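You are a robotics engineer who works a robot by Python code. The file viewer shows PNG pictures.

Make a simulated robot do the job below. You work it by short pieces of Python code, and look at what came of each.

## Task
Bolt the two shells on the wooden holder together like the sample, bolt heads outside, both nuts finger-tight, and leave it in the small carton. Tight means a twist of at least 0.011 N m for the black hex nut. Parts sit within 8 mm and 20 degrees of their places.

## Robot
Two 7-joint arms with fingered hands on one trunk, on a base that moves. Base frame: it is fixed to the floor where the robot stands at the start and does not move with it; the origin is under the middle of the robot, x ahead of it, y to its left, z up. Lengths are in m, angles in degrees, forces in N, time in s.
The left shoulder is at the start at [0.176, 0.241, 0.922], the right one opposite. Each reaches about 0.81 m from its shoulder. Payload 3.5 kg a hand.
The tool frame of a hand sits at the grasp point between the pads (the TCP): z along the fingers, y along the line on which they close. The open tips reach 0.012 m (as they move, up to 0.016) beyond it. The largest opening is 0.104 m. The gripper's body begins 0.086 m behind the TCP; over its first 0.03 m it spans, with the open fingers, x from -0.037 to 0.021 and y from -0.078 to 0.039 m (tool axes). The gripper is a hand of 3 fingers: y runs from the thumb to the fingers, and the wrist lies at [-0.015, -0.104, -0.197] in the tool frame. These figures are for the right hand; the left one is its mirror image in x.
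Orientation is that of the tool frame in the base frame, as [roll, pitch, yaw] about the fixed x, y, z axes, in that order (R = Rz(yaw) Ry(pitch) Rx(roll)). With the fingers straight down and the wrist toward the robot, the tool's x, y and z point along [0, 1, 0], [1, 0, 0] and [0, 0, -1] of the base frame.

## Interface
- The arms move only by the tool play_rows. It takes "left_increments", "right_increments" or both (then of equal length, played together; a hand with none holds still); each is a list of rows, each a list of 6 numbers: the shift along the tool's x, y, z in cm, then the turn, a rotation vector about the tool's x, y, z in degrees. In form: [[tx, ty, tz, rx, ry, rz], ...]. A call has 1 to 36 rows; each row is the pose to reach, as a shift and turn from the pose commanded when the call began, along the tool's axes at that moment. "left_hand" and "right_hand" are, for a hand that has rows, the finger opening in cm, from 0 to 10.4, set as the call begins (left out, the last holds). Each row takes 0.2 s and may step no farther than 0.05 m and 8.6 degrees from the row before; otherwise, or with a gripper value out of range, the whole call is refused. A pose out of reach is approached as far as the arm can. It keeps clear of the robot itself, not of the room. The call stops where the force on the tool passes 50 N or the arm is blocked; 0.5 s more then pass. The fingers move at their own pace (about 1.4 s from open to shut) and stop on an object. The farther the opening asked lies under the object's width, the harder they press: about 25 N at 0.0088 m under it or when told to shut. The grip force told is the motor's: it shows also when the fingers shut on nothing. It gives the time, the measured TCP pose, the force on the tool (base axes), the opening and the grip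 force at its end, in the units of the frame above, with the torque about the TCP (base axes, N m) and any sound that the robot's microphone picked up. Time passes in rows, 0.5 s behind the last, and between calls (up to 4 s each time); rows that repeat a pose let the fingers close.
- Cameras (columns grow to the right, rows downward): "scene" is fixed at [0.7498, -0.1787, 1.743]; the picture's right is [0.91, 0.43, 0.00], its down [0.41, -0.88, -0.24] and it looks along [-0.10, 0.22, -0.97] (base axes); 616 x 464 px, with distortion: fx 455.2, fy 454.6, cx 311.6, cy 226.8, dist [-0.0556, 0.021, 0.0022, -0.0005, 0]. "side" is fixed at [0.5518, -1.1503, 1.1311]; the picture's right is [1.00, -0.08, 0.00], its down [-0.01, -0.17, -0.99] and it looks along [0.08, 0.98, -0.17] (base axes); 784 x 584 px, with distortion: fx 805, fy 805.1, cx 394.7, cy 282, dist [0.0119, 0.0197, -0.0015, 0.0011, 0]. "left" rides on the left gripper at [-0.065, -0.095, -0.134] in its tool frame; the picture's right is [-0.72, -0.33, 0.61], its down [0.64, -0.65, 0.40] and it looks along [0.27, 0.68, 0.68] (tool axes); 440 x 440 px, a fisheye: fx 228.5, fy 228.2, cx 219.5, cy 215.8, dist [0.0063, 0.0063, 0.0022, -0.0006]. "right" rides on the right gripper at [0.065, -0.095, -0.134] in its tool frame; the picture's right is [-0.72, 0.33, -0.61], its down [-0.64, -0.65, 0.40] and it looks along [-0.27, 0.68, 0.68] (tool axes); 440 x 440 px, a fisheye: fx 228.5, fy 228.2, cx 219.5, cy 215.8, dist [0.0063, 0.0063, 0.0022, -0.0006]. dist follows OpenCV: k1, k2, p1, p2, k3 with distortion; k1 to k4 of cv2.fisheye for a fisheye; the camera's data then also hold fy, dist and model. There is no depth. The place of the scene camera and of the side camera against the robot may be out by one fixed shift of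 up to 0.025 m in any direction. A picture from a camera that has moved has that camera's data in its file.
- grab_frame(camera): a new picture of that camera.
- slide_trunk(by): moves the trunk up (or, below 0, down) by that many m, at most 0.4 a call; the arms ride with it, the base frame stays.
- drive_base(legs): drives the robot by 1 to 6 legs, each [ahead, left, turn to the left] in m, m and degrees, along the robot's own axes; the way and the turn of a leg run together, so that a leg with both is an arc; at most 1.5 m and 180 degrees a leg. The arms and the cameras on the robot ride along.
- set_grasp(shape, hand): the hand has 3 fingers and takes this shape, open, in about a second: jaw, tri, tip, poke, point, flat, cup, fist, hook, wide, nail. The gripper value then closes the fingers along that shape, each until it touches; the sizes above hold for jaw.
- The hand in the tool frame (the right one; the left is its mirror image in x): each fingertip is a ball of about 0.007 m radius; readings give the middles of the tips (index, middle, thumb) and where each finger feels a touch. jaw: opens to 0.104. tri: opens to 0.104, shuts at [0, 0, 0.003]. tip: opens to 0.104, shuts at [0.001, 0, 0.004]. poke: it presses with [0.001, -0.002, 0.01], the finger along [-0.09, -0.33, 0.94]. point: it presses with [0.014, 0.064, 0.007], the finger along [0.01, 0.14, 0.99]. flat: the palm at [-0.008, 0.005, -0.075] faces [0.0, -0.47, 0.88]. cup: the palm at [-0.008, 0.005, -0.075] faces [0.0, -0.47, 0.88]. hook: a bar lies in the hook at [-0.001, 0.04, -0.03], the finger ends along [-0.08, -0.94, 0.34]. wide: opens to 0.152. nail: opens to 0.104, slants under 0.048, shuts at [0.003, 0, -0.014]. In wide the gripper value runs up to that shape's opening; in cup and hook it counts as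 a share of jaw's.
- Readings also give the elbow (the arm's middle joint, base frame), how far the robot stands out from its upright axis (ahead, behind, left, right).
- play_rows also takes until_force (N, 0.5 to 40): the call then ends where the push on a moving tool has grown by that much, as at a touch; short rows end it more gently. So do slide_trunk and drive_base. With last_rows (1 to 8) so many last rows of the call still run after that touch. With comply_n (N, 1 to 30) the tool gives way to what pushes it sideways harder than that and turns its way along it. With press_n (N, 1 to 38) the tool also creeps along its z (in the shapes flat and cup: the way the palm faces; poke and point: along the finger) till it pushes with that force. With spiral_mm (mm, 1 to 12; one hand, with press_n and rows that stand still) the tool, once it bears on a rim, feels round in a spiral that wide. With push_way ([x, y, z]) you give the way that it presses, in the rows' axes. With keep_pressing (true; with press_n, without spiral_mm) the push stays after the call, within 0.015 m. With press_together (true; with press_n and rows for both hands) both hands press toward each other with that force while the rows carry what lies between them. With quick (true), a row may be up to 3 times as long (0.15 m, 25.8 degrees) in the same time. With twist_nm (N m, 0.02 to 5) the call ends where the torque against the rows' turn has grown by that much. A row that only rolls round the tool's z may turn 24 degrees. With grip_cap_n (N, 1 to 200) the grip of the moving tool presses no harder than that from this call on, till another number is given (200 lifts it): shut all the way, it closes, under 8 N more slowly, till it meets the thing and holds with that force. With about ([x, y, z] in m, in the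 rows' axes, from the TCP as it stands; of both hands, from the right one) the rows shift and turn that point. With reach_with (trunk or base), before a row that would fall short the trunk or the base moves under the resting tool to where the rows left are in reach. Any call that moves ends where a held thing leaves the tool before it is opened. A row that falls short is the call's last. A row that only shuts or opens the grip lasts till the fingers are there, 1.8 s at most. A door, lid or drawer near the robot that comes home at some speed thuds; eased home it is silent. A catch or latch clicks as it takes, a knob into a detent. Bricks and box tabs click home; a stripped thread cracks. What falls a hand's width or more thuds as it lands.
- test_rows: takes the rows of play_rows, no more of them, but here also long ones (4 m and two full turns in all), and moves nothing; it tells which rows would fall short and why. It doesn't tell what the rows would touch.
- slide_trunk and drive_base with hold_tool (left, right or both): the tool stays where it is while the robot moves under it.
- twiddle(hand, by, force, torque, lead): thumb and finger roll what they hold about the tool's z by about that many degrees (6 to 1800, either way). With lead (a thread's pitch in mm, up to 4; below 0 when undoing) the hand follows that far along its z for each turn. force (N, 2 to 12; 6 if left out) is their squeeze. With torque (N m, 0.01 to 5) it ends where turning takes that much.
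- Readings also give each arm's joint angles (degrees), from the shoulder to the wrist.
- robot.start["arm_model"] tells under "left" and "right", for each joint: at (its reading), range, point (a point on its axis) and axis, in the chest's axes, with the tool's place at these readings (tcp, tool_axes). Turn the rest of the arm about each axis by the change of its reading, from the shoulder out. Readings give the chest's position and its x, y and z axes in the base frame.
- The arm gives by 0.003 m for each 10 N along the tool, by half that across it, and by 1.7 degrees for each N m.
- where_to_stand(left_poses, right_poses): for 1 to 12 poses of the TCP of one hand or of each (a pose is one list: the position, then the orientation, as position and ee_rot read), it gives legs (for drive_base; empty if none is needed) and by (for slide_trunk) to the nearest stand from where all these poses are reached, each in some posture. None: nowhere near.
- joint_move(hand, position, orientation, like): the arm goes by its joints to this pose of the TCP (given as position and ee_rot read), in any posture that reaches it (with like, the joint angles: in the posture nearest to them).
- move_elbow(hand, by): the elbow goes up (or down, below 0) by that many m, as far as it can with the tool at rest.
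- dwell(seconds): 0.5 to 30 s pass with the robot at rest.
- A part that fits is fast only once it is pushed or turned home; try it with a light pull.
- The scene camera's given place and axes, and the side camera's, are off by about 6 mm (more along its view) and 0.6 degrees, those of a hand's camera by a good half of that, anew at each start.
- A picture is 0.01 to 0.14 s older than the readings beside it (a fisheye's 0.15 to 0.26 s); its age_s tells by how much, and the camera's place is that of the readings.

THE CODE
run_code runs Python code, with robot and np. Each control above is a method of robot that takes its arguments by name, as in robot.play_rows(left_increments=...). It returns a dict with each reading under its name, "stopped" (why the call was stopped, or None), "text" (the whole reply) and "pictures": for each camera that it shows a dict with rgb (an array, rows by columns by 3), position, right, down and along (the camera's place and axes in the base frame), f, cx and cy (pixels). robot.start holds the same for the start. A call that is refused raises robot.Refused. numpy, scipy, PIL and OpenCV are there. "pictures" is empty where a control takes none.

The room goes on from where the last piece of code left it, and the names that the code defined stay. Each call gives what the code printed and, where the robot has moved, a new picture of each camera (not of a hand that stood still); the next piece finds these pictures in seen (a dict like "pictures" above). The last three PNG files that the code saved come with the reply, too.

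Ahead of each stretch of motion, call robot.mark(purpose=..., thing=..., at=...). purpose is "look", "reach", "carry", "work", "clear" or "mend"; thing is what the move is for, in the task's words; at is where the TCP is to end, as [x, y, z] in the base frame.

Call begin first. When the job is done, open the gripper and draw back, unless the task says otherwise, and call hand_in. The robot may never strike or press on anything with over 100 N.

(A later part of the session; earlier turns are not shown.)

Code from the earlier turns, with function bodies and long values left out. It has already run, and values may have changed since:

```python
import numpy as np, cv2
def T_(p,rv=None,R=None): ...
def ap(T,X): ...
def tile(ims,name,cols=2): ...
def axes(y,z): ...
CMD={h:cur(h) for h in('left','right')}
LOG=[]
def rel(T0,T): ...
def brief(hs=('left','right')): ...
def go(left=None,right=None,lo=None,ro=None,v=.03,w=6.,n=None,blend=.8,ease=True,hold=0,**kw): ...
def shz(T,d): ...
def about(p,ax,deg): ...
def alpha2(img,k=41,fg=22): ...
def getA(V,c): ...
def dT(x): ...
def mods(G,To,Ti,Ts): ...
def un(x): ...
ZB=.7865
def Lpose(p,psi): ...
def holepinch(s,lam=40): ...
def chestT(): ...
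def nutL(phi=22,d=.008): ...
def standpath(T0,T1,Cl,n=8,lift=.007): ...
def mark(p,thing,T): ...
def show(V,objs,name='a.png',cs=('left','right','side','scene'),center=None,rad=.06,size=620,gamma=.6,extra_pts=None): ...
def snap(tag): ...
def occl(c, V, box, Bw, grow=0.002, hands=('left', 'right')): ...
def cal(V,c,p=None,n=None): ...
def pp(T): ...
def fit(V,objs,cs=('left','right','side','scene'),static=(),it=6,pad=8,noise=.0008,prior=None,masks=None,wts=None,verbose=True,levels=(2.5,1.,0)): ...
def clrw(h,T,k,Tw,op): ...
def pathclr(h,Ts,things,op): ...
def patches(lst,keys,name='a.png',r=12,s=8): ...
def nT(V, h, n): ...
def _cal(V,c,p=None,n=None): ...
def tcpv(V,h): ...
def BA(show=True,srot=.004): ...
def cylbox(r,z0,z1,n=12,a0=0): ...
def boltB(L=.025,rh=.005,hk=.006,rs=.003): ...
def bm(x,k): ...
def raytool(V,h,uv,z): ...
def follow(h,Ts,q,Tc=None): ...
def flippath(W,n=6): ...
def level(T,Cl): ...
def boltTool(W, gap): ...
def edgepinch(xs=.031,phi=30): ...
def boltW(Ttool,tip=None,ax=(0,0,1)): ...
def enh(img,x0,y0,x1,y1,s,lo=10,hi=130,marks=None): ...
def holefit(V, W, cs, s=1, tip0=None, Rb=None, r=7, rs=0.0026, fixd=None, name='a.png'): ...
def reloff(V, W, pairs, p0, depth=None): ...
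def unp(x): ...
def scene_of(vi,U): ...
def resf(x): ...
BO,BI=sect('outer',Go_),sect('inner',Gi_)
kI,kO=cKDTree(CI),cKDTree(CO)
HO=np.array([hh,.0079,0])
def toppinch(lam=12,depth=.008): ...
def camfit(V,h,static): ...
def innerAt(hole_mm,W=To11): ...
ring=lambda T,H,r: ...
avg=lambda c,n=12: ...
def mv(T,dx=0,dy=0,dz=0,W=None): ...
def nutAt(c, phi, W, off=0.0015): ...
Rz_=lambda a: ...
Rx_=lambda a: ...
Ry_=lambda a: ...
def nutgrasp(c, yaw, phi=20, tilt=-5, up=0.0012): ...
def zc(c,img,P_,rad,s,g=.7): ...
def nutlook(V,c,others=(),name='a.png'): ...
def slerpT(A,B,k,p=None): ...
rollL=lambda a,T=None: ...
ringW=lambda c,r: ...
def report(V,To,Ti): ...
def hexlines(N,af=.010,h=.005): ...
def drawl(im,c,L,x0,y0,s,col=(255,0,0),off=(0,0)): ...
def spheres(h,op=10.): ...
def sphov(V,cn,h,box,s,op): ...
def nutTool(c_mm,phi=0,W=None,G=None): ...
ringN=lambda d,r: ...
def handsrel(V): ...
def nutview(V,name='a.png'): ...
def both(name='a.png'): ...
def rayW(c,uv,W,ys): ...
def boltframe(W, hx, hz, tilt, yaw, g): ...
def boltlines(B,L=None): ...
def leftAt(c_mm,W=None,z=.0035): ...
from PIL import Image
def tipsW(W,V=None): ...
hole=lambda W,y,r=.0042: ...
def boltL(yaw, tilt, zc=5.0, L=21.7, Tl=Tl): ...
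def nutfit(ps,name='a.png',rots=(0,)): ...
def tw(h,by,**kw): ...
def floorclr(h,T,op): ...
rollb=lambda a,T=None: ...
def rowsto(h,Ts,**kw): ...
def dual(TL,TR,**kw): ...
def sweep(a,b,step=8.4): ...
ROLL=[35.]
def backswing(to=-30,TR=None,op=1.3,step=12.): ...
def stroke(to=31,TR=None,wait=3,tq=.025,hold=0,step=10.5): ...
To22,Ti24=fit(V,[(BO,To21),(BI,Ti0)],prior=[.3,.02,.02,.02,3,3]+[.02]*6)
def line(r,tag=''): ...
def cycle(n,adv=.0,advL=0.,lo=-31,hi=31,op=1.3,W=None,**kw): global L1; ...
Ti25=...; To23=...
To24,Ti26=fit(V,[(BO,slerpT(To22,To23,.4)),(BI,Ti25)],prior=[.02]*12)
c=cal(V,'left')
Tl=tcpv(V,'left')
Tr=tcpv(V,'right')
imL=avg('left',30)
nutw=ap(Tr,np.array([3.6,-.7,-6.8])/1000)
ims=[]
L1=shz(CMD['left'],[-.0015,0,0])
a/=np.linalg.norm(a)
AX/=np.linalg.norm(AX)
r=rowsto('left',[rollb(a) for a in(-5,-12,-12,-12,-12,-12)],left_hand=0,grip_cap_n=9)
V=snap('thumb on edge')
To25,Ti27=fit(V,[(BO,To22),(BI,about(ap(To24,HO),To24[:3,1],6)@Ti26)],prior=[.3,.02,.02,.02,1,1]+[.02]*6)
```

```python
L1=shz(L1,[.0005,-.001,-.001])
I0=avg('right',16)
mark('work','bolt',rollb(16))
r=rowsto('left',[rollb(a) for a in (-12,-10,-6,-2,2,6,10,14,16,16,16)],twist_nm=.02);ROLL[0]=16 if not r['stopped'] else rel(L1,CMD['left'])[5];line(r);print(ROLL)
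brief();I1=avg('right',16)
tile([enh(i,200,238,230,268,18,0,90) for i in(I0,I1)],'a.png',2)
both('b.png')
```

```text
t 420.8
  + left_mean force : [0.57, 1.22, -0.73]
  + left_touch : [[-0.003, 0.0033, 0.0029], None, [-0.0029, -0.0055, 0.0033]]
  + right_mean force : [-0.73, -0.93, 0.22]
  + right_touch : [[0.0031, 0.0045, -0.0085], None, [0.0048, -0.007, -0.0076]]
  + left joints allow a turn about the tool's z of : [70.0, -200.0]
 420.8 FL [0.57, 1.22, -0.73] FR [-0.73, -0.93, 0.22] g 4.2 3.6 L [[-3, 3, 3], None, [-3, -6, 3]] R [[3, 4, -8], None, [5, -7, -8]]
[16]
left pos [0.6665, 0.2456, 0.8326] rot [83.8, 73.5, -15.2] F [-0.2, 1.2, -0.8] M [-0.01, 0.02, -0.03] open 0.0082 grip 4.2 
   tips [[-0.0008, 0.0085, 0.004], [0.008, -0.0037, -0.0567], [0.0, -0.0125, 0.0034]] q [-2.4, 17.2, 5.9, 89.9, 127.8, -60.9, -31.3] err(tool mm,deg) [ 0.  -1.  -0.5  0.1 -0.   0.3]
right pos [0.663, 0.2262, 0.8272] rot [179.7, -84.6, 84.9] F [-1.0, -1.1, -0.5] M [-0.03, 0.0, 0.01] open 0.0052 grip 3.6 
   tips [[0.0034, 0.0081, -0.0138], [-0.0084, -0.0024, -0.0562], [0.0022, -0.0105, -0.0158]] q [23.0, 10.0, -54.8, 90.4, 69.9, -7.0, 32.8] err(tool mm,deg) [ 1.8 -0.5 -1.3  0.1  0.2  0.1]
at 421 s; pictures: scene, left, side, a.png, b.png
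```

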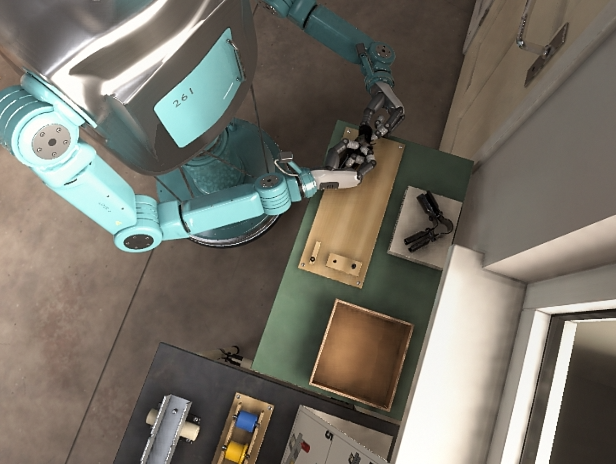

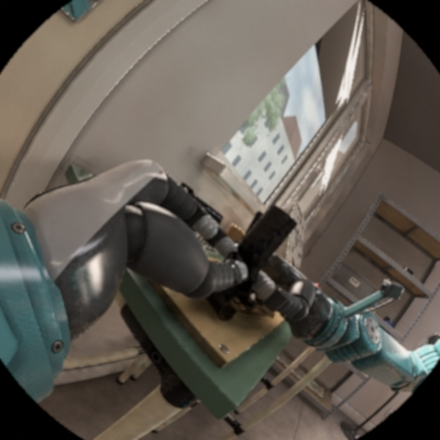

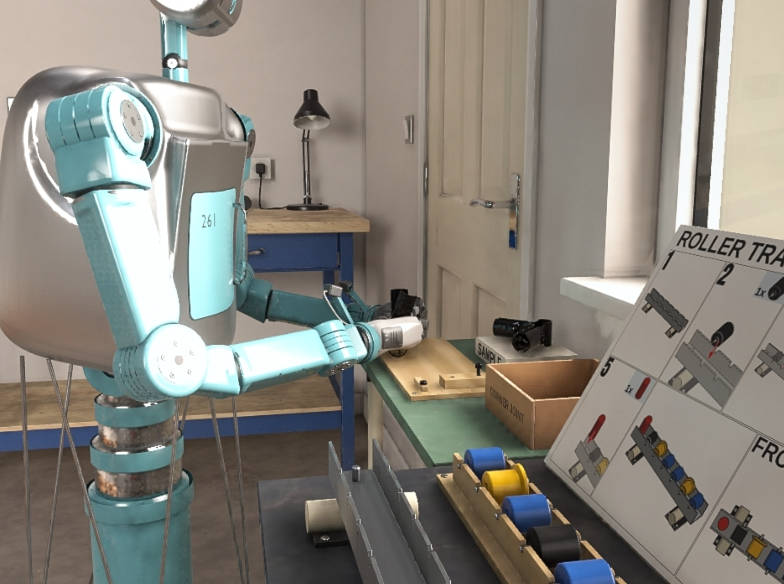

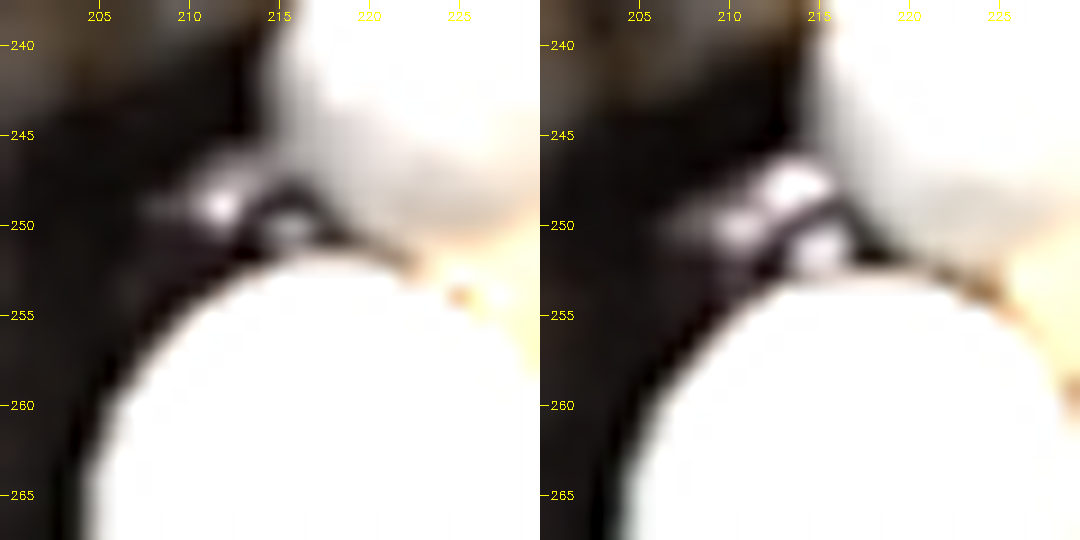

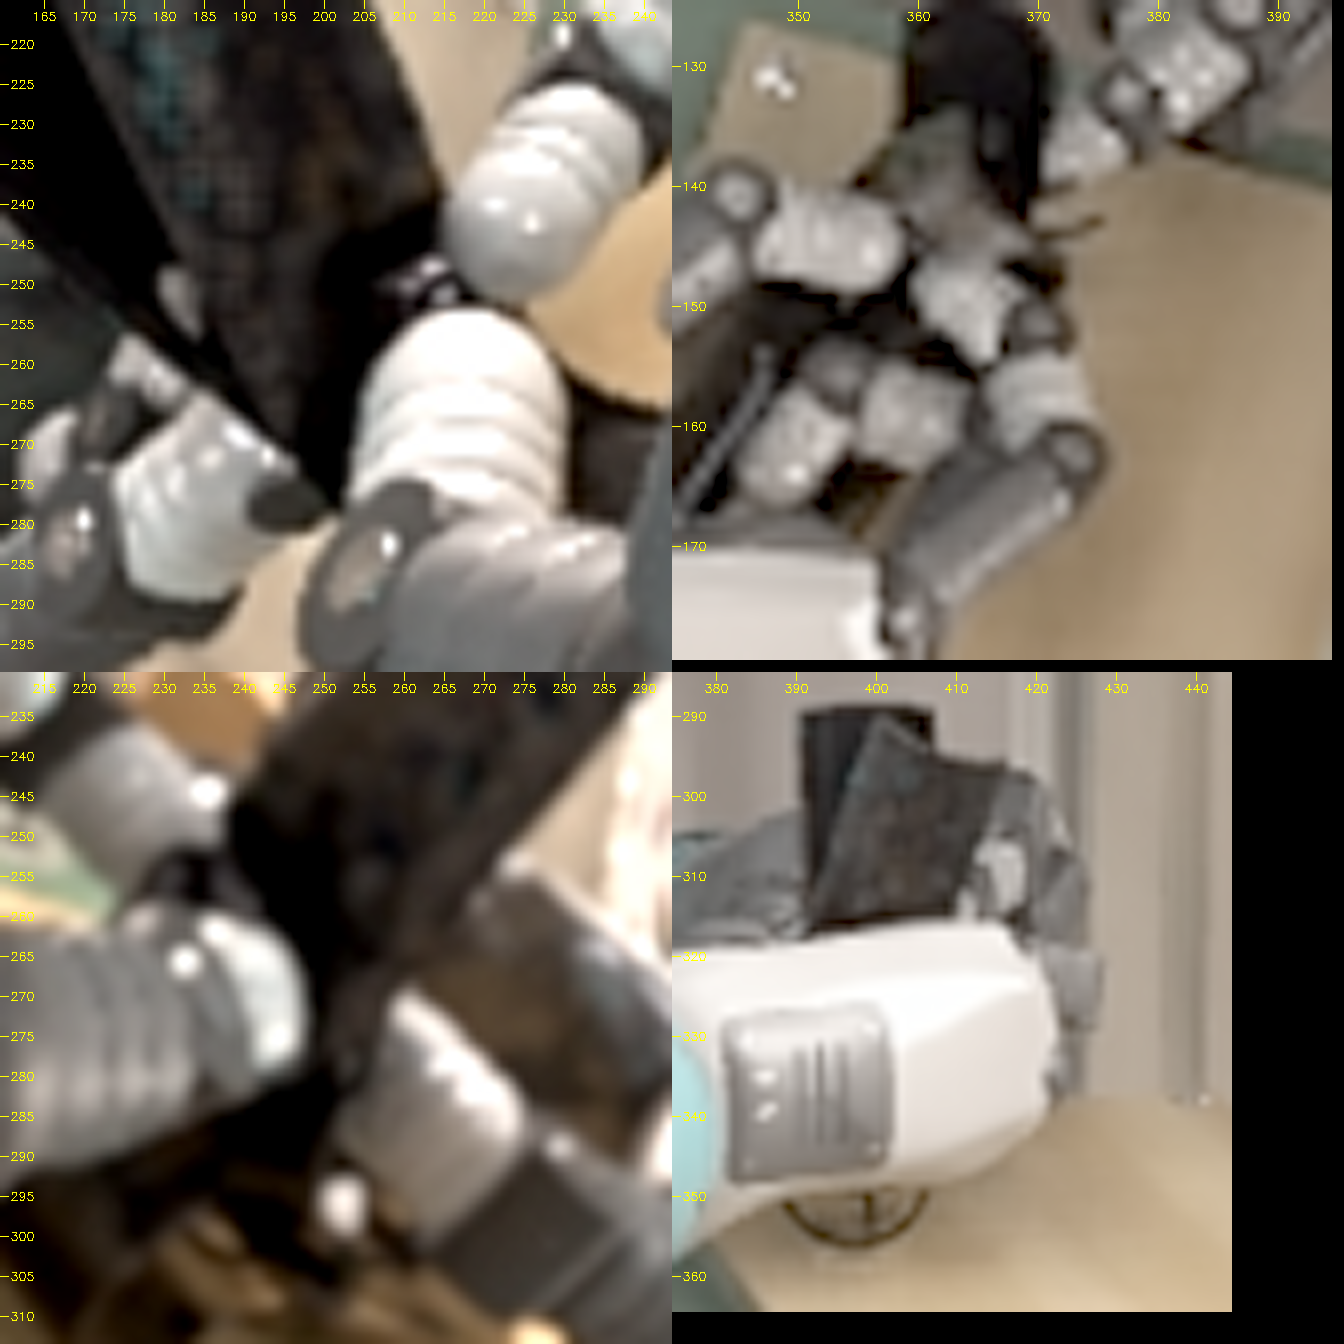

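```python
seenop=set()
for t in LOG:
    d=dict(l.split(': ',1) for l in t.split('\n') if ': ' in l)
    for h in('left','right'):
        if d.get(h+'_shape')=='tip':
            o=round(float(d[h+'_opening'])*200)
            if (h,o) not in seenop:seenop.add((h,o));print(h,d[h+'_opening'],d[h+'_fingertips'])
for c_,op in[((29,27,-2),15),((45,27,-4),35),((66,24,-8),56),((66,10,-8),56),((66,-5,-8),56),((66,-5,-3),40),((66,-5,0),27)]:
    T=leftAt(c_,To25);print(c_,op,'outer',clrw('left',T,kO,To25,op),'inner',clrw('left',T,kI,Ti27,op),'aligned',clrw('left',T,kI,mv(To25,dy=3,W=To25),op))
```

```text
left 0.0132 [[0.0002, 0.0143, 0.0039], [0.0092, -0.0044, -0.0472], [0.0005, -0.0152, 0.0029]]
right 0.0213 [[0.0004, 0.0171, 0.0042], [-0.0093, -0.0038, -0.0475], [0.0, -0.0174, 0.0032]]
left 0.0002 [[-0.0012, 0.0035, 0.0028], [0.0091, -0.0041, -0.0494], [0.0007, -0.0059, 0.0023]]
left 0.0028 [[-0.001, 0.006, 0.0045], [0.0072, -0.0034, -0.0531], [-0.001, -0.0077, 0.0025]]
left 0.0193 [[0.0005, 0.016, 0.0039], [0.0089, -0.004, -0.0479], [-0.0001, -0.0173, 0.003]]
right 0.0418 [[0.0, 0.028, 0.0052], [-0.0093, -0.0038, -0.0475], [0.0, -0.0283, 0.0028]]
right 0.009 [[0.0009, 0.0114, 0.0037], [-0.0093, -0.0038, -0.0475], [0.0006, -0.012, 0.004]]
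right 0.0168 [[0.0001, 0.0141, 0.003], [-0.0076, -0.0038, -0.0533], [-0.0009, -0.0162, 0.0034]]
right 0.0021 [[0.0026, 0.005, 0.0045], [-0.0093, -0.0025, -0.0578], [0.0005, -0.0068, 0.0016]]
left 0.0085 [[-0.0003, 0.0092, 0.0048], [0.0086, -0.0027, -0.0593], [0.0, -0.0111, 0.0021]]
right 0.0055 [[0.0016, 0.0096, 0.0047], [-0.009, -0.0029, -0.0562], [-0.0009, -0.0096, 0.003]]
(29, 27, -2) 15 outer 11.0 inner 17.6 aligned 23.2
(45, 27, -4) 35 outer 10.5 inner 19.7 aligned 21.3
(66, 24, -8) 56 outer 12.7 inner 22.5 aligned 21.2
(66, 10, -8) 56 outer 5.1 inner 11.3 aligned 9.5
(66, -5, -8) 56 outer 5.4 inner 6.8 aligned 4.6
(66, -5, -3) 40 outer 3.1 inner -4.7 aligned 1.7
(66, -5, 0) 27 outer 0.2 inner -4.5 aligned -1.6
at 421 s; pictures: none, as the robot has not moved
```

```python
P1=[leftAt(c_,To25) for c_ in[(30,26,-2),(46,27,-4),(64,20,-8),(66,-5,-8)]]
mark('mend','shells',P1[-1])
r=go(left=[CMD['left'].copy()]+P1,lo=5.6,v=.012,until_force=None) if False else go(left=P1,lo=5.6,v=.012,w=6)
line(r)
r=go(left=leftAt((66,-5,0),To25),lo=2.75,n=4,hold=2,grip_cap_n=9)
line(r);V=snap('squared uprights')
both('b.png')
```

```text
t 423.3
  + right_touch : [[0.0015, 0.0044, -0.0086], None, [0.0018, -0.0063, -0.0077]]
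  + left joints allow a turn about the tool's z of : [160.0, -200.0]
left pos [0.6717, 0.2188, 0.8717] rot [141.2, 89.4, 43.3] F [-1.0, -0.2, -0.4] M [0.01, -0.01, -0.01] open 0.054 grip 0.0 
   tips [[-0.0004, 0.0343, 0.0041], [0.0087, -0.0041, -0.0478], [0.0009, -0.0362, 0.0039]] q [-5.9, 28.5, -2.7, 108.6, 117.0, -38.0, -1.4] err(tool mm,deg) [-1.4  0.3  0.1 -0.1 -0.   0.1]
 423.3 FL [-1.0, -0.2, -0.4] FR [-0.2, -0.1, 0.8] g 0.0 2.4 L None R [[2, 4, -9], None, [2, -6, -8]]
t 425.4
  + left_mean force : [-0.08, -1.3, 0.03]
  + left_touch : [[-0.0021, 0.0143, -0.0049], [0.0094, 0.0036, -0.0275], [0.0002, -0.0126, -0.0074]]
  + right_mean force : [0.0, 0.6, 0.42]
  + left joints allow a turn about the tool's z of : [160.0, -200.0]
  + stopped in row 6 (right hand) : the held thing left the tool; the commanded pose is now the measured one
STOPPED: stopped in row 6 (right hand): the held thing left the tool; the commanded pose is now the measured one
left pos [0.664, 0.2196, 0.8705] rot [141.2, 89.4, 43.3] F [-0.6, 0.0, 0.5] M [0.02, 0.0, 0.02] open 0.0205 grip 2.5 
   tips [[0.0013, 0.0159, 0.0039], [0.0087, -0.003, -0.0529], [-0.0005, -0.0162, 0.0034]] q [-7.6, 28.3, -2.2, 109.8, 117.1, -38.0, -2.0] err(tool mm,deg) [ 0. -0.  0. -0.  0.  0.]
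 425.4 FL [-0.08, -1.3, 0.03] FR [0.0, 0.6, 0.42] g 2.5 5.3 L [[-2, 14, -5], [9, 4, -28], [0, -13, -7]] R None
squared uprights 76 left cam-cmd [-0.4  0.9 -1. ] read-cmd [0. 0. 0.] rot [-0. -0. -0.]
squared uprights 76 right cam-cmd [-0.9 -1.   3.1] read-cmd [-0.4 -0.6  1.9] rot [0.  0.1 0.1]
at 425 s; pictures: scene, right, left, side, b.png
```

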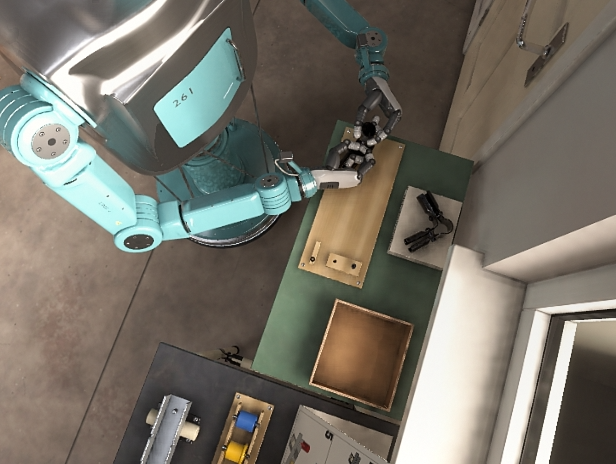

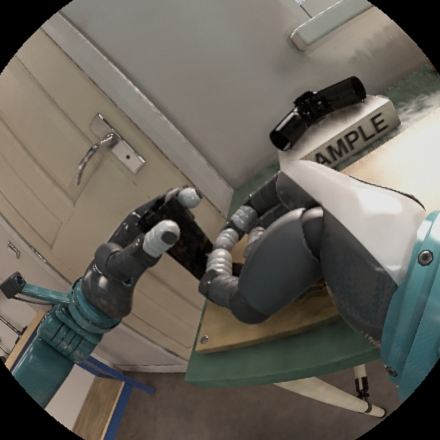

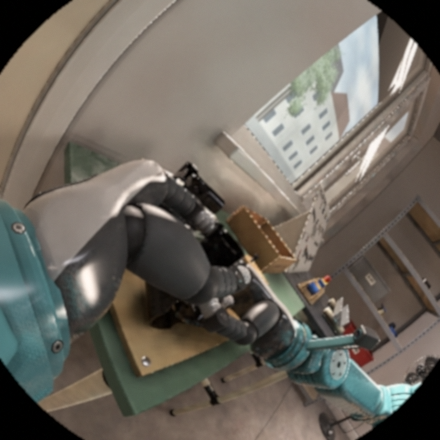

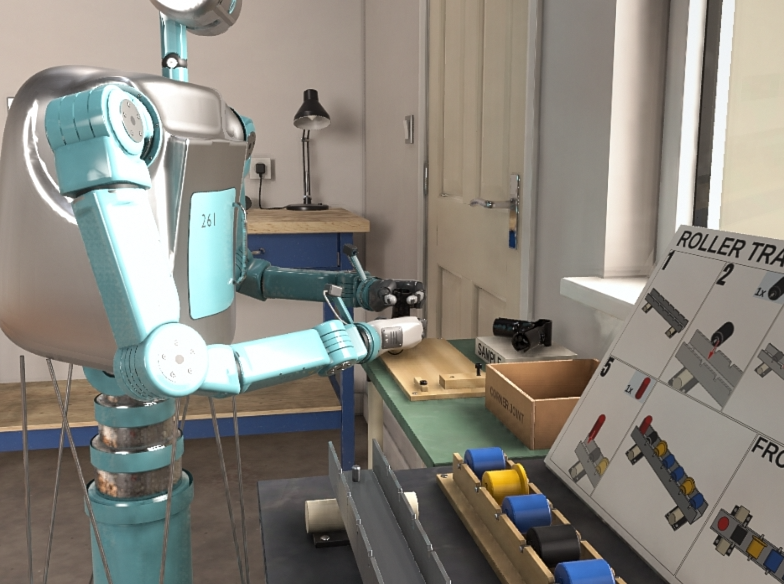

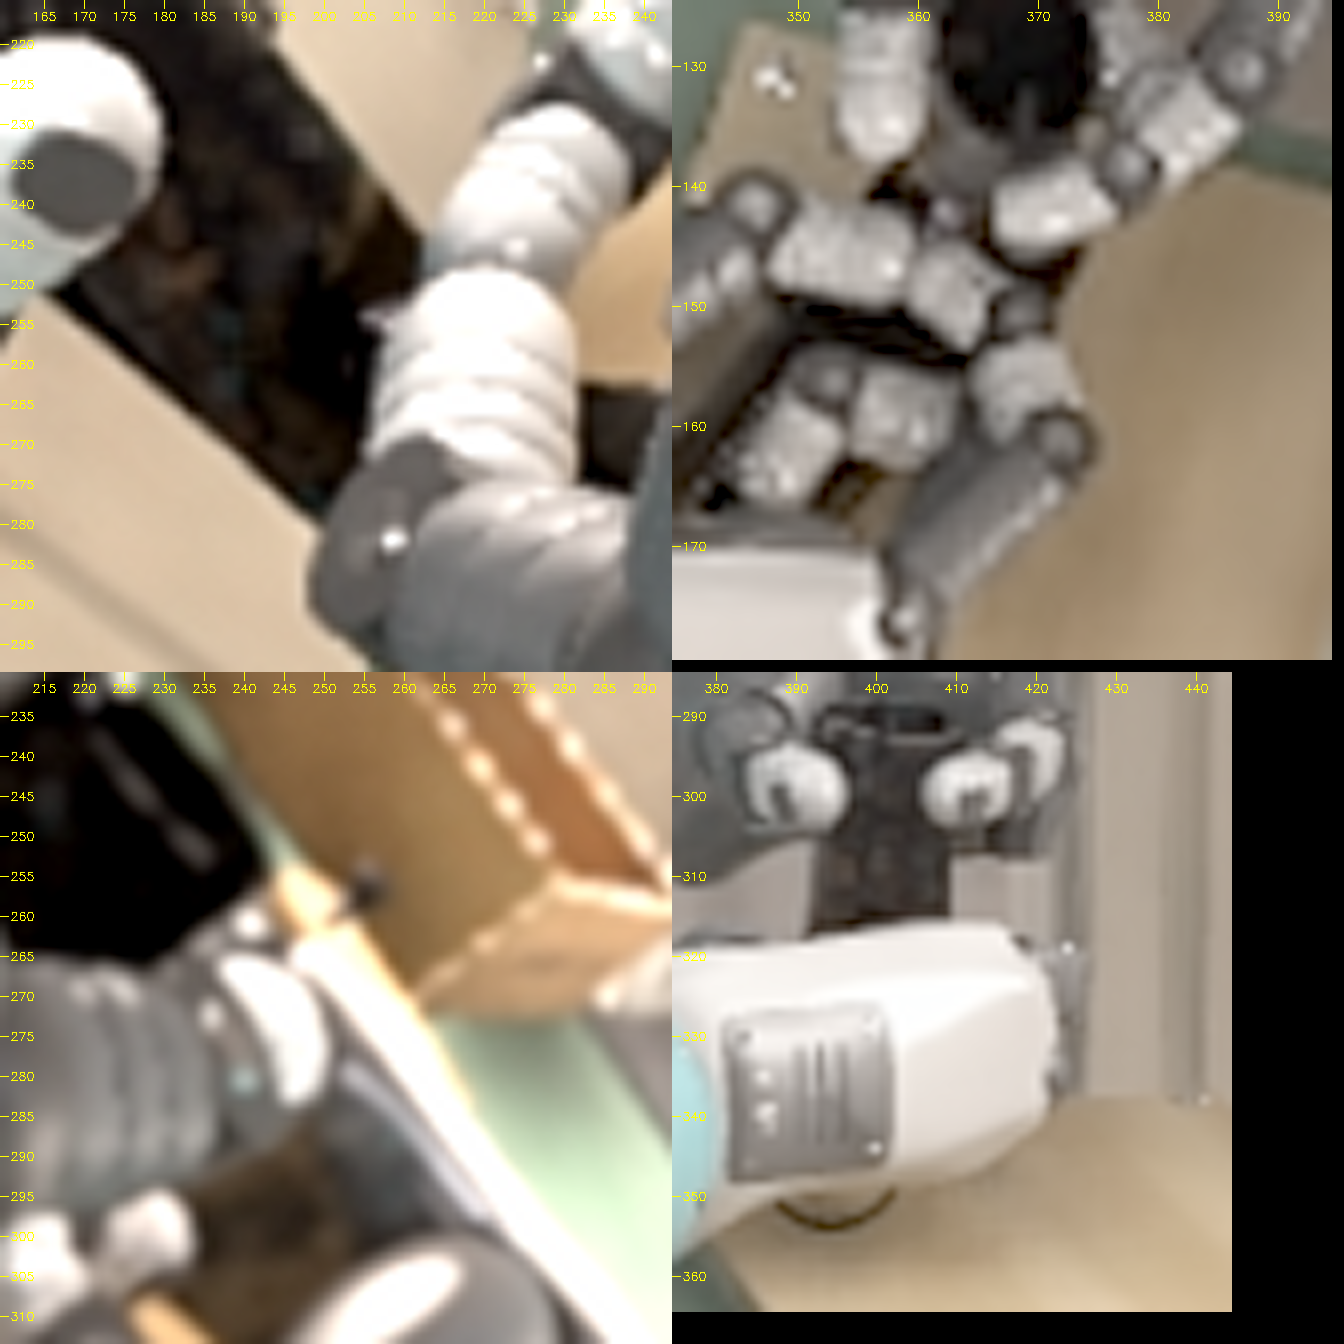

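```python
brief()
T0=about(ap(To25,[-.0175,.01,0]),To25[:3,2],0)@mv(To25,dy=5,W=To25)
To26,Ti28=fit(V,[(BO,T0),(BI,mv(T0,dy=6,W=T0))],prior=[.02]*12);report(V,To26,Ti28);print(np.round(rel(To25,To26),2),np.round(rel(To25,Ti28),2))
print('lowest',(ap(To26,BO.reshape(-1,3))[:,2].min()-ZB)*1000)
show(V,[ap(To26,BO),ap(Ti28,BI)],'a.png')
Image.fromarray(np.hstack([avg('left',6)[190:370,110:290],avg('right',6)[160:340,110:290]]).astype(np.uint8)).resize((1600,800),Image.BICUBIC).point(lambda v:255*(v/255)**.6).save('b.png')
```

```text
left pos [0.664, 0.2196, 0.8705] rot [141.2, 89.4, 43.3] F [-0.6, 0.0, 0.5] M [0.02, 0.0, 0.02] open 0.0205 grip 2.5 
   tips [[0.0013, 0.0159, 0.0039], [0.0087, -0.003, -0.0529], [-0.0005, -0.0162, 0.0034]] q [-7.6, 28.3, -2.2, 109.8, 117.1, -38.0, -2.0] err(tool mm,deg) [ 0. -0.  0. -0.  0.  0.]
right pos [0.6632, 0.2266, 0.8272] rot [179.7, -84.6, 84.9] F [0.3, -1.0, 0.2] M [-0.01, 0.03, -0.03] open 0.0 grip 5.3 
   tips [[0.0038, 0.0052, -0.016], [-0.0082, -0.0035, -0.0579], [0.0029, -0.0073, -0.0161]] q [23.2, 10.0, -55.0, 90.2, 70.2, -6.8, 32.7] err(tool mm,deg) [ 1.8 -0.3 -0.9  0.1  0.2  0.1]
fit 228.5 moved [ 0.6  6.   0.3 -3.2  0.1 -3.5  9.2 -6.   6.4  8.1  9.1  1.9] cam offs [ 2.3 -0.1 -1.1 -0.7  0.1  0.7]
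inner rel [ 0.8 -0.9  1.4 12.5 10.6  6.5] hole [ 36.9 -12.1   7.7] outer vs To14 [ 0.19  2.09  1.44 -4.38  0.2  -4.09]
left tips in outer [[62.5, -10.9, -19.3], [64.2, -12.4, 12.7]] in inner [[58.4, -14.7, -21.3], [54.5, -9.1, 10.1]]
right tips in outer [[30.3, -20.5, -5.1], [29.5, -22.1, 7.3]] in inner [[23.3, -17.9, -11.9], [20.2, -16.5, 0.2]]
tip [ 65.9 -38.8  -5.6] nut [ 28.5 -15.3   2.2]
[ 0.14  1.17 -0.05 -3.64  0.11 -3.98] [ 0.91  0.34  1.43  9.28 10.42  2.22]
lowest -3.212512575987092
at 425 s; pictures: a.png, b.png
```

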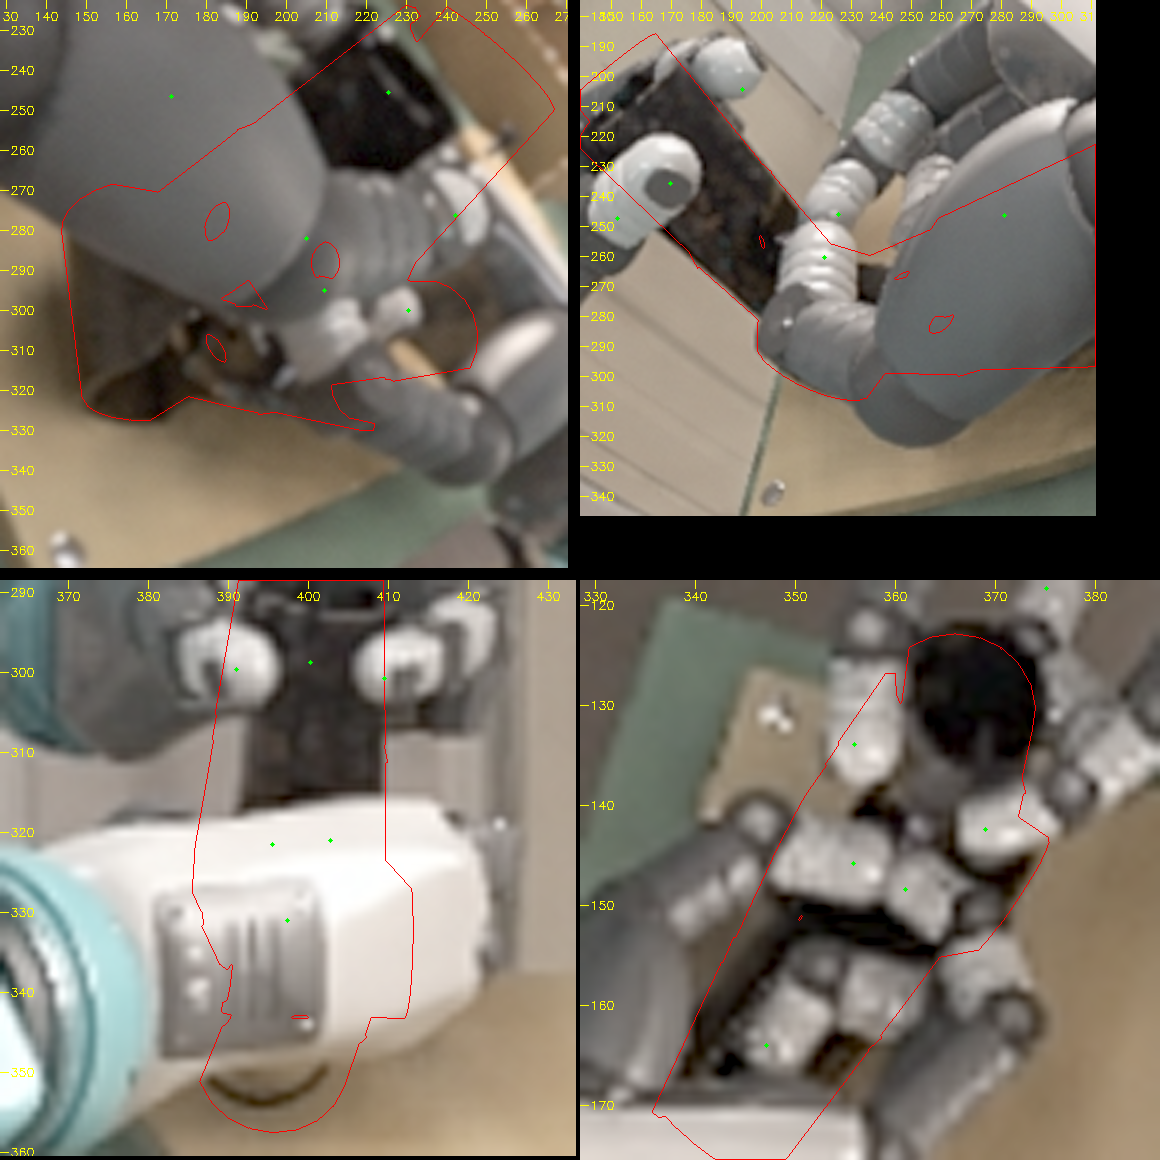

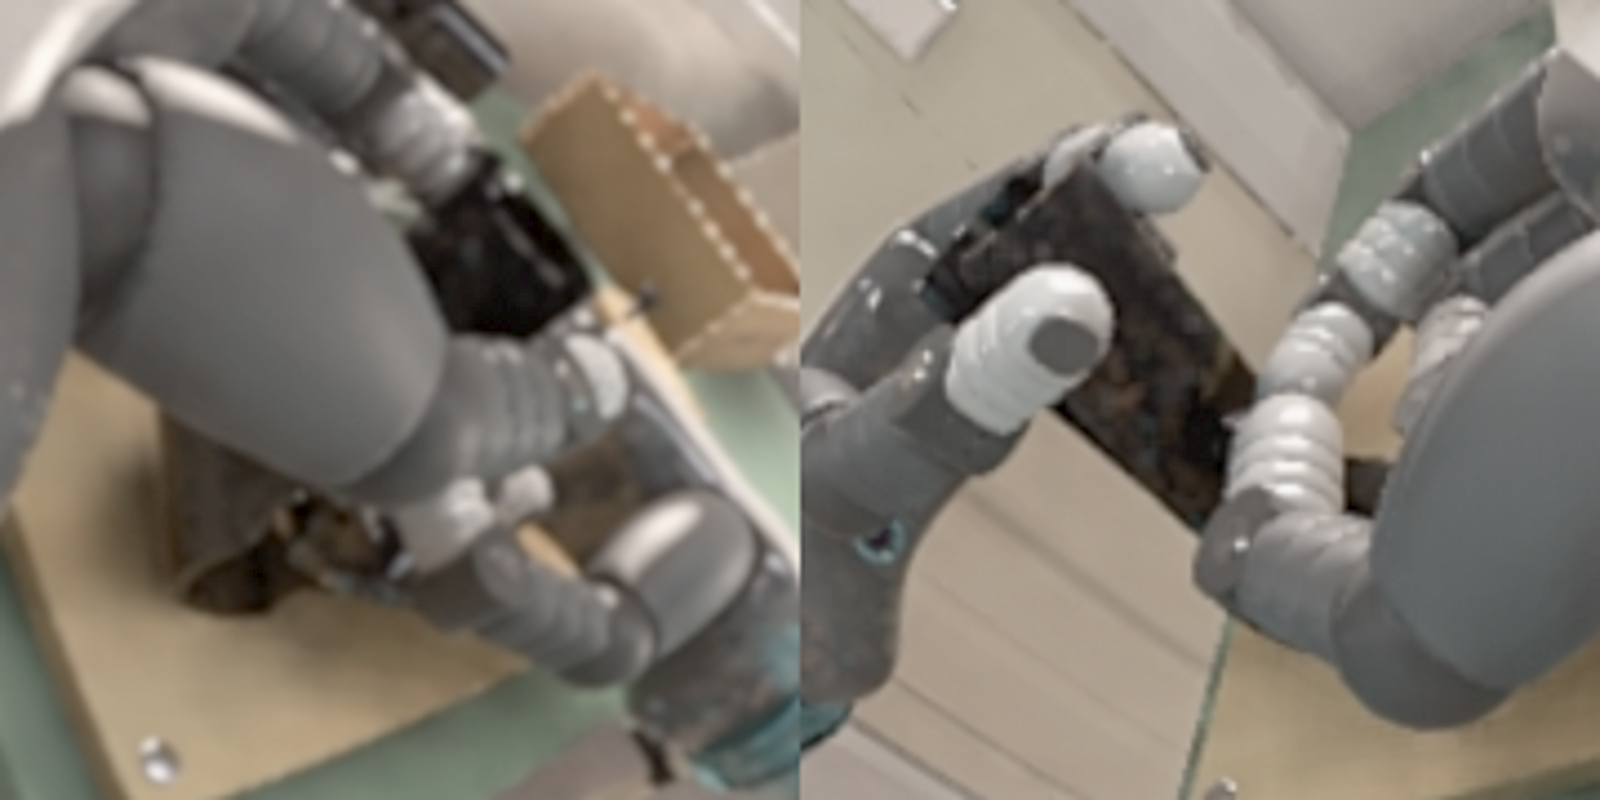

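```python
TL=mv(CMD['left'],dy=-6.5,dz=0,W=To25)
mark('mend','shells',TL)
r=dual([CMD['left']]*2+[mv(CMD['left'],dy=-y,W=To25) for y in(1.5,3.5,5.5,6.5,6.5,6.5)],[CMD['right']]*8,right_hand=1.3)
line(r);V=snap('slid back')
both('b.png');nutfit([(3,-1,-6,60),(3,1,-6,60),(1,-1,-8,60)])
```

```text
427.8 FL [0.18, 2.37, 0.58] FR [-0.29, -1.73, -0.33] g 0.0 0.0 L [None, [9, 0, -26], [1, -15, -9]] R [[6, 12, -7], [-15, 3, -31], [4, -10, -10]]
slid back 77 left cam-cmd [ 1.3  2.8 -2.5] read-cmd [ 1.1  0.4 -1.7] rot [-0.   0.1 -0.1]
slid back 77 right cam-cmd [-0.9 -1.6  3. ] read-cmd [-0.5 -1.1  1.8] rot [0.  0.1 0.1]
at 428 s; pictures: scene, right, left, side, b.png, a.png
```

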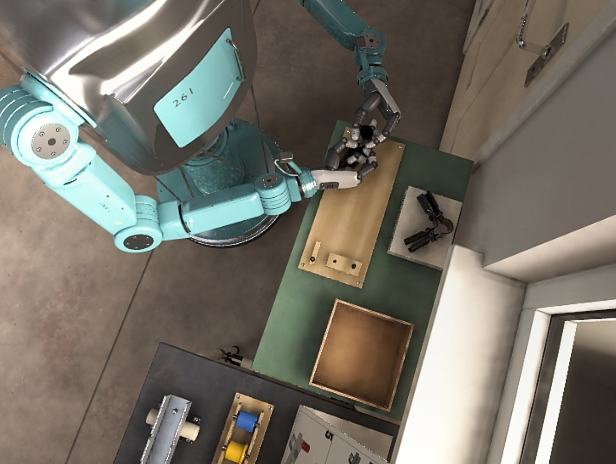

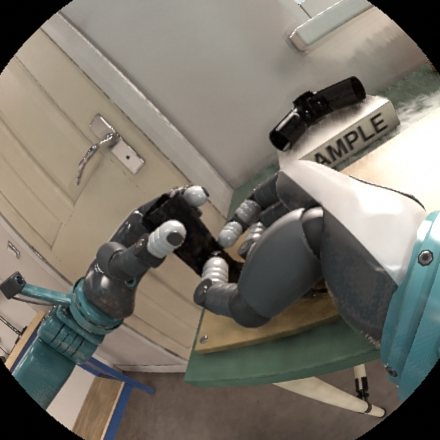

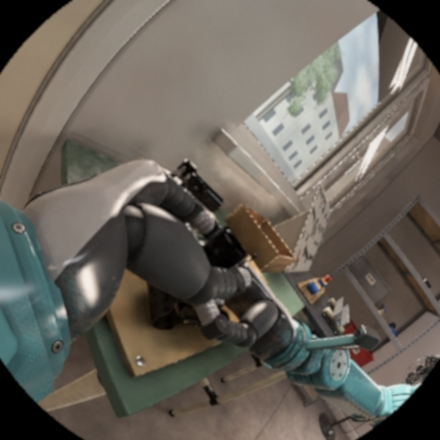

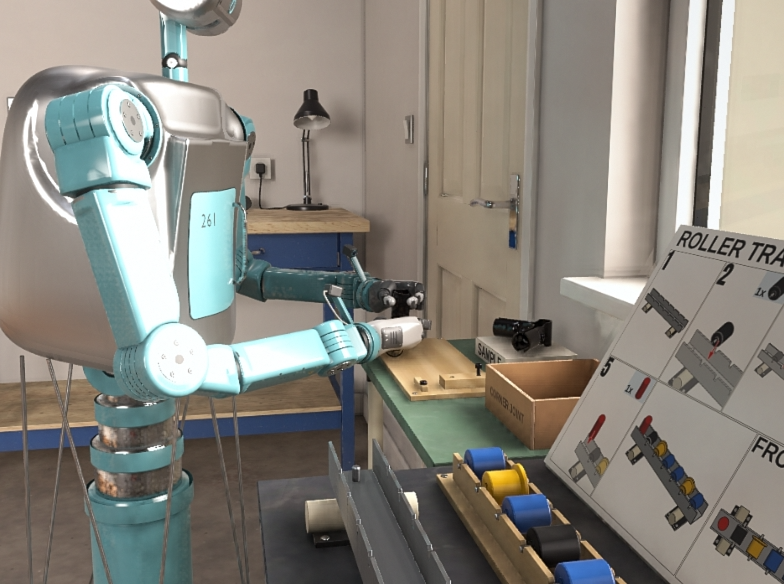

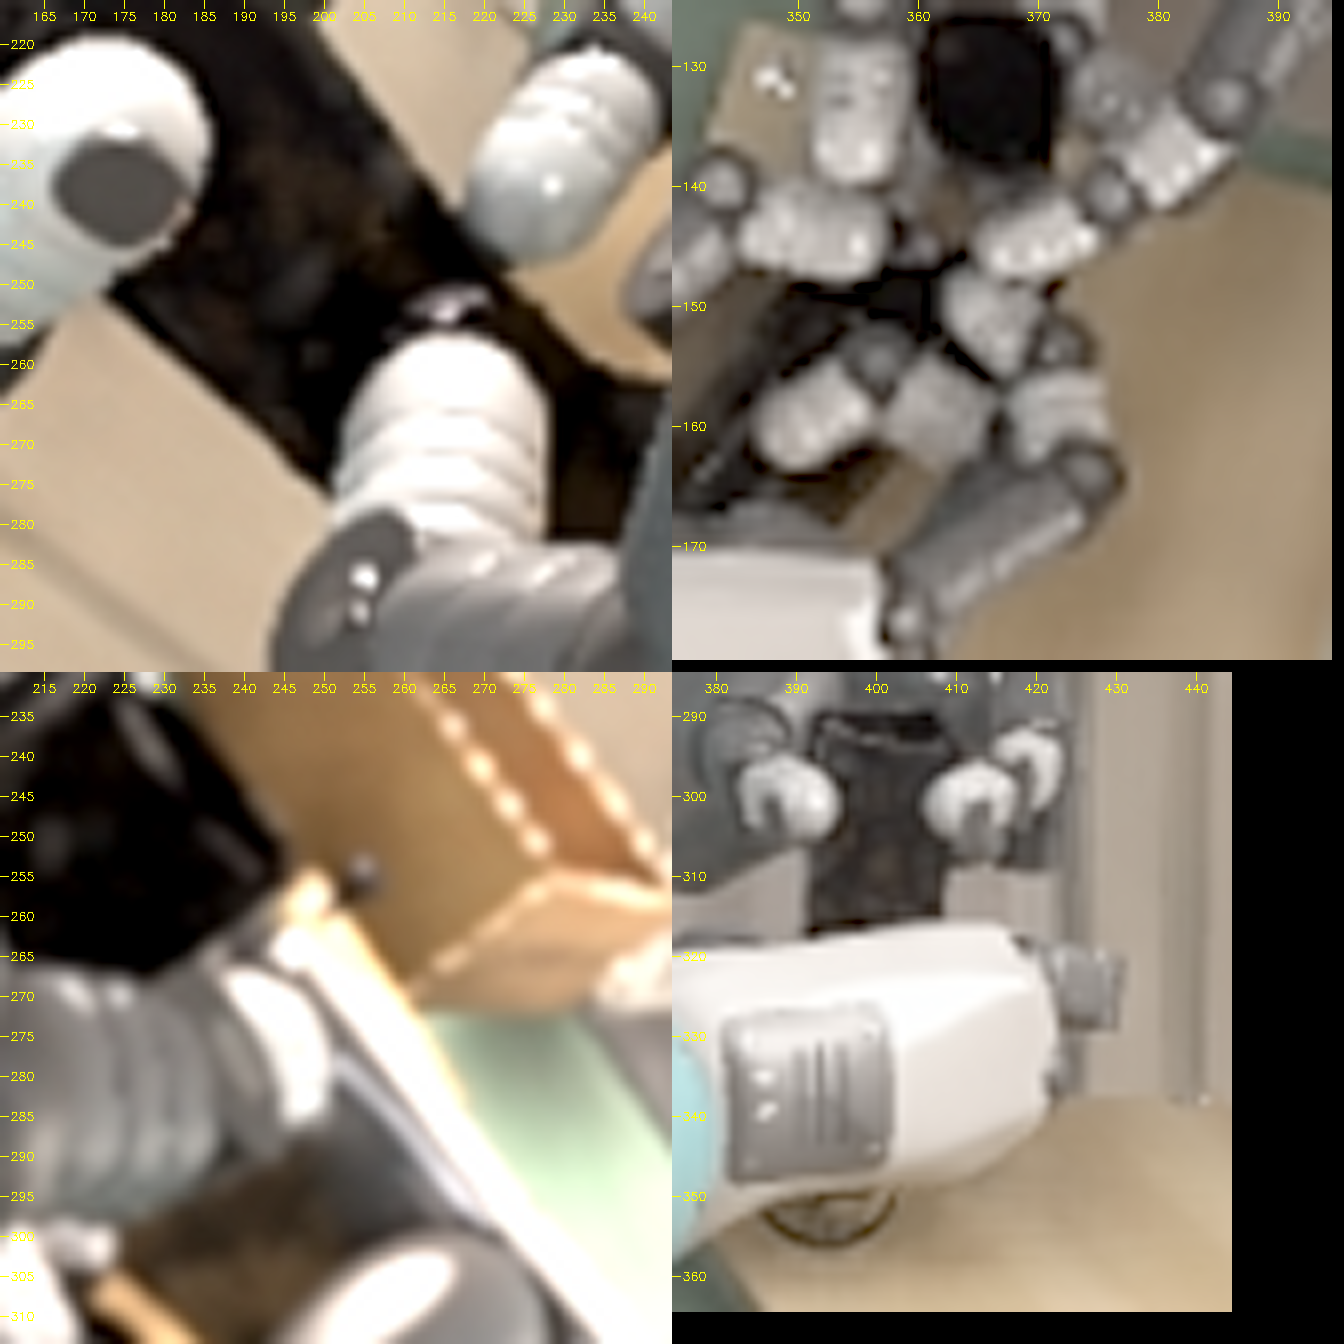

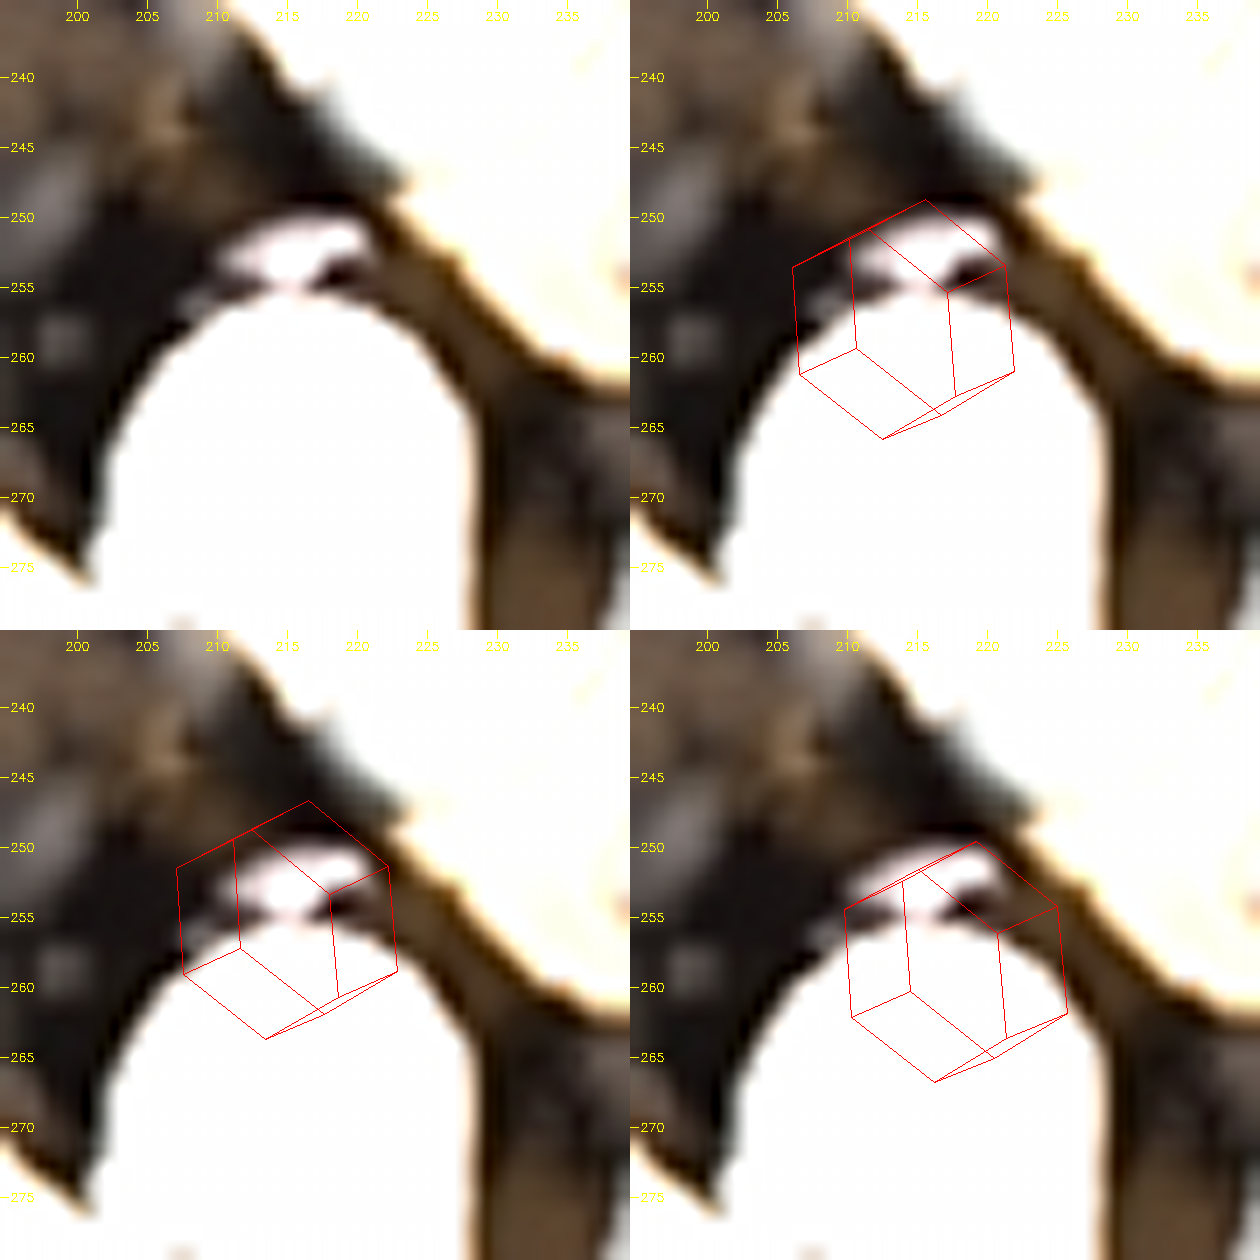

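```python
TR=shz(CMD['right'],[-.0006,-.001,0])
mark('reach','nut',TR)
r=go(right=TR,ro=0,n=1,hold=4,grip_cap_n=7,ease=False);line(r)
To27=about(ap(To25,HO),[0,0,1],-6)@mv(To25,dy=2,dz=1.5,W=To25)
P1=[CMD['left'].copy()]*2+[leftAt(c_,To25) for c_ in[(65,-6,1),(64,4,1),(61,16,1),(55,27,1),(46,33,1),(37,34,0),(31,33,-.5),(30,32,-.5)]]
mark('reach','bolt',P1[-1])
r=rowsto('left',P1,left_hand=3.8);line(r)
V=snap('before head')
both('b.png')
```

```text
t 429.3
  + left_mean force : [0.32, 2.55, 0.28]
  + left_touch : [[-0.0006, 0.0138, -0.0055], [0.0087, -0.0004, -0.0259], [0.0011, -0.0166, -0.0104]]
  + right_mean force : [-0.47, -2.5, 1.06]
  + right_touch : [[0.0021, 0.0046, -0.0079], [-0.0154, -0.0018, -0.0334], [0.0033, -0.0081, -0.0096]]
  + right joints allow a turn about the tool's z of : [10.0, 0.0]
right pos [0.6625, 0.2261, 0.8265] rot [179.7, -84.6, 84.9] F [-0.9, -3.1, 1.3] M [-0.02, -0.05, 0.05] open 0.0048 grip 6.8 
   tips [[0.0039, 0.0082, -0.015], [-0.0086, -0.0031, -0.0533], [0.0031, -0.0133, -0.0155]] q [23.4, 10.2, -55.4, 90.2, 70.6, -6.4, 32.6] err(tool mm,deg) [ 1.7  0.  -1.3  0.1  0.2  0.1]
 429.3 FL [0.32, 2.55, 0.28] FR [-0.47, -2.5, 1.06] g 0.2 6.8 L [[-1, 14, -6], [9, 0, -26], [1, -17, -10]] R [[2, 5, -8], [-15, -2, -33], [3, -8, -10]]
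t 432.7
  + right_touch : [[0.0006, 0.0023, -0.0088], [-0.0166, -0.0005, -0.0347], [0.0022, -0.0084, -0.008]]
  + left joints allow a turn about the tool's z of : [90.0, -190.0]
 432.7 FL [-0.7, 0.8, 0.0] FR [-0.4, -0.1, 0.0] g 0.1 3.2 L None R [[1, 2, -9], [-17, 0, -35], [2, -8, -8]]
before head 78 left cam-cmd [-0.2  0.8 -0.9] read-cmd [ 0.2 -0.4 -1.2] rot [-0.1 -0.  -0. ]
before head 78 right cam-cmd [-0.6  0.3  1.7] read-cmd [0.7 0.4 1.5] rot [0.2 0.2 0.1]
at 433 s; pictures: scene, right, left, side, b.png
```

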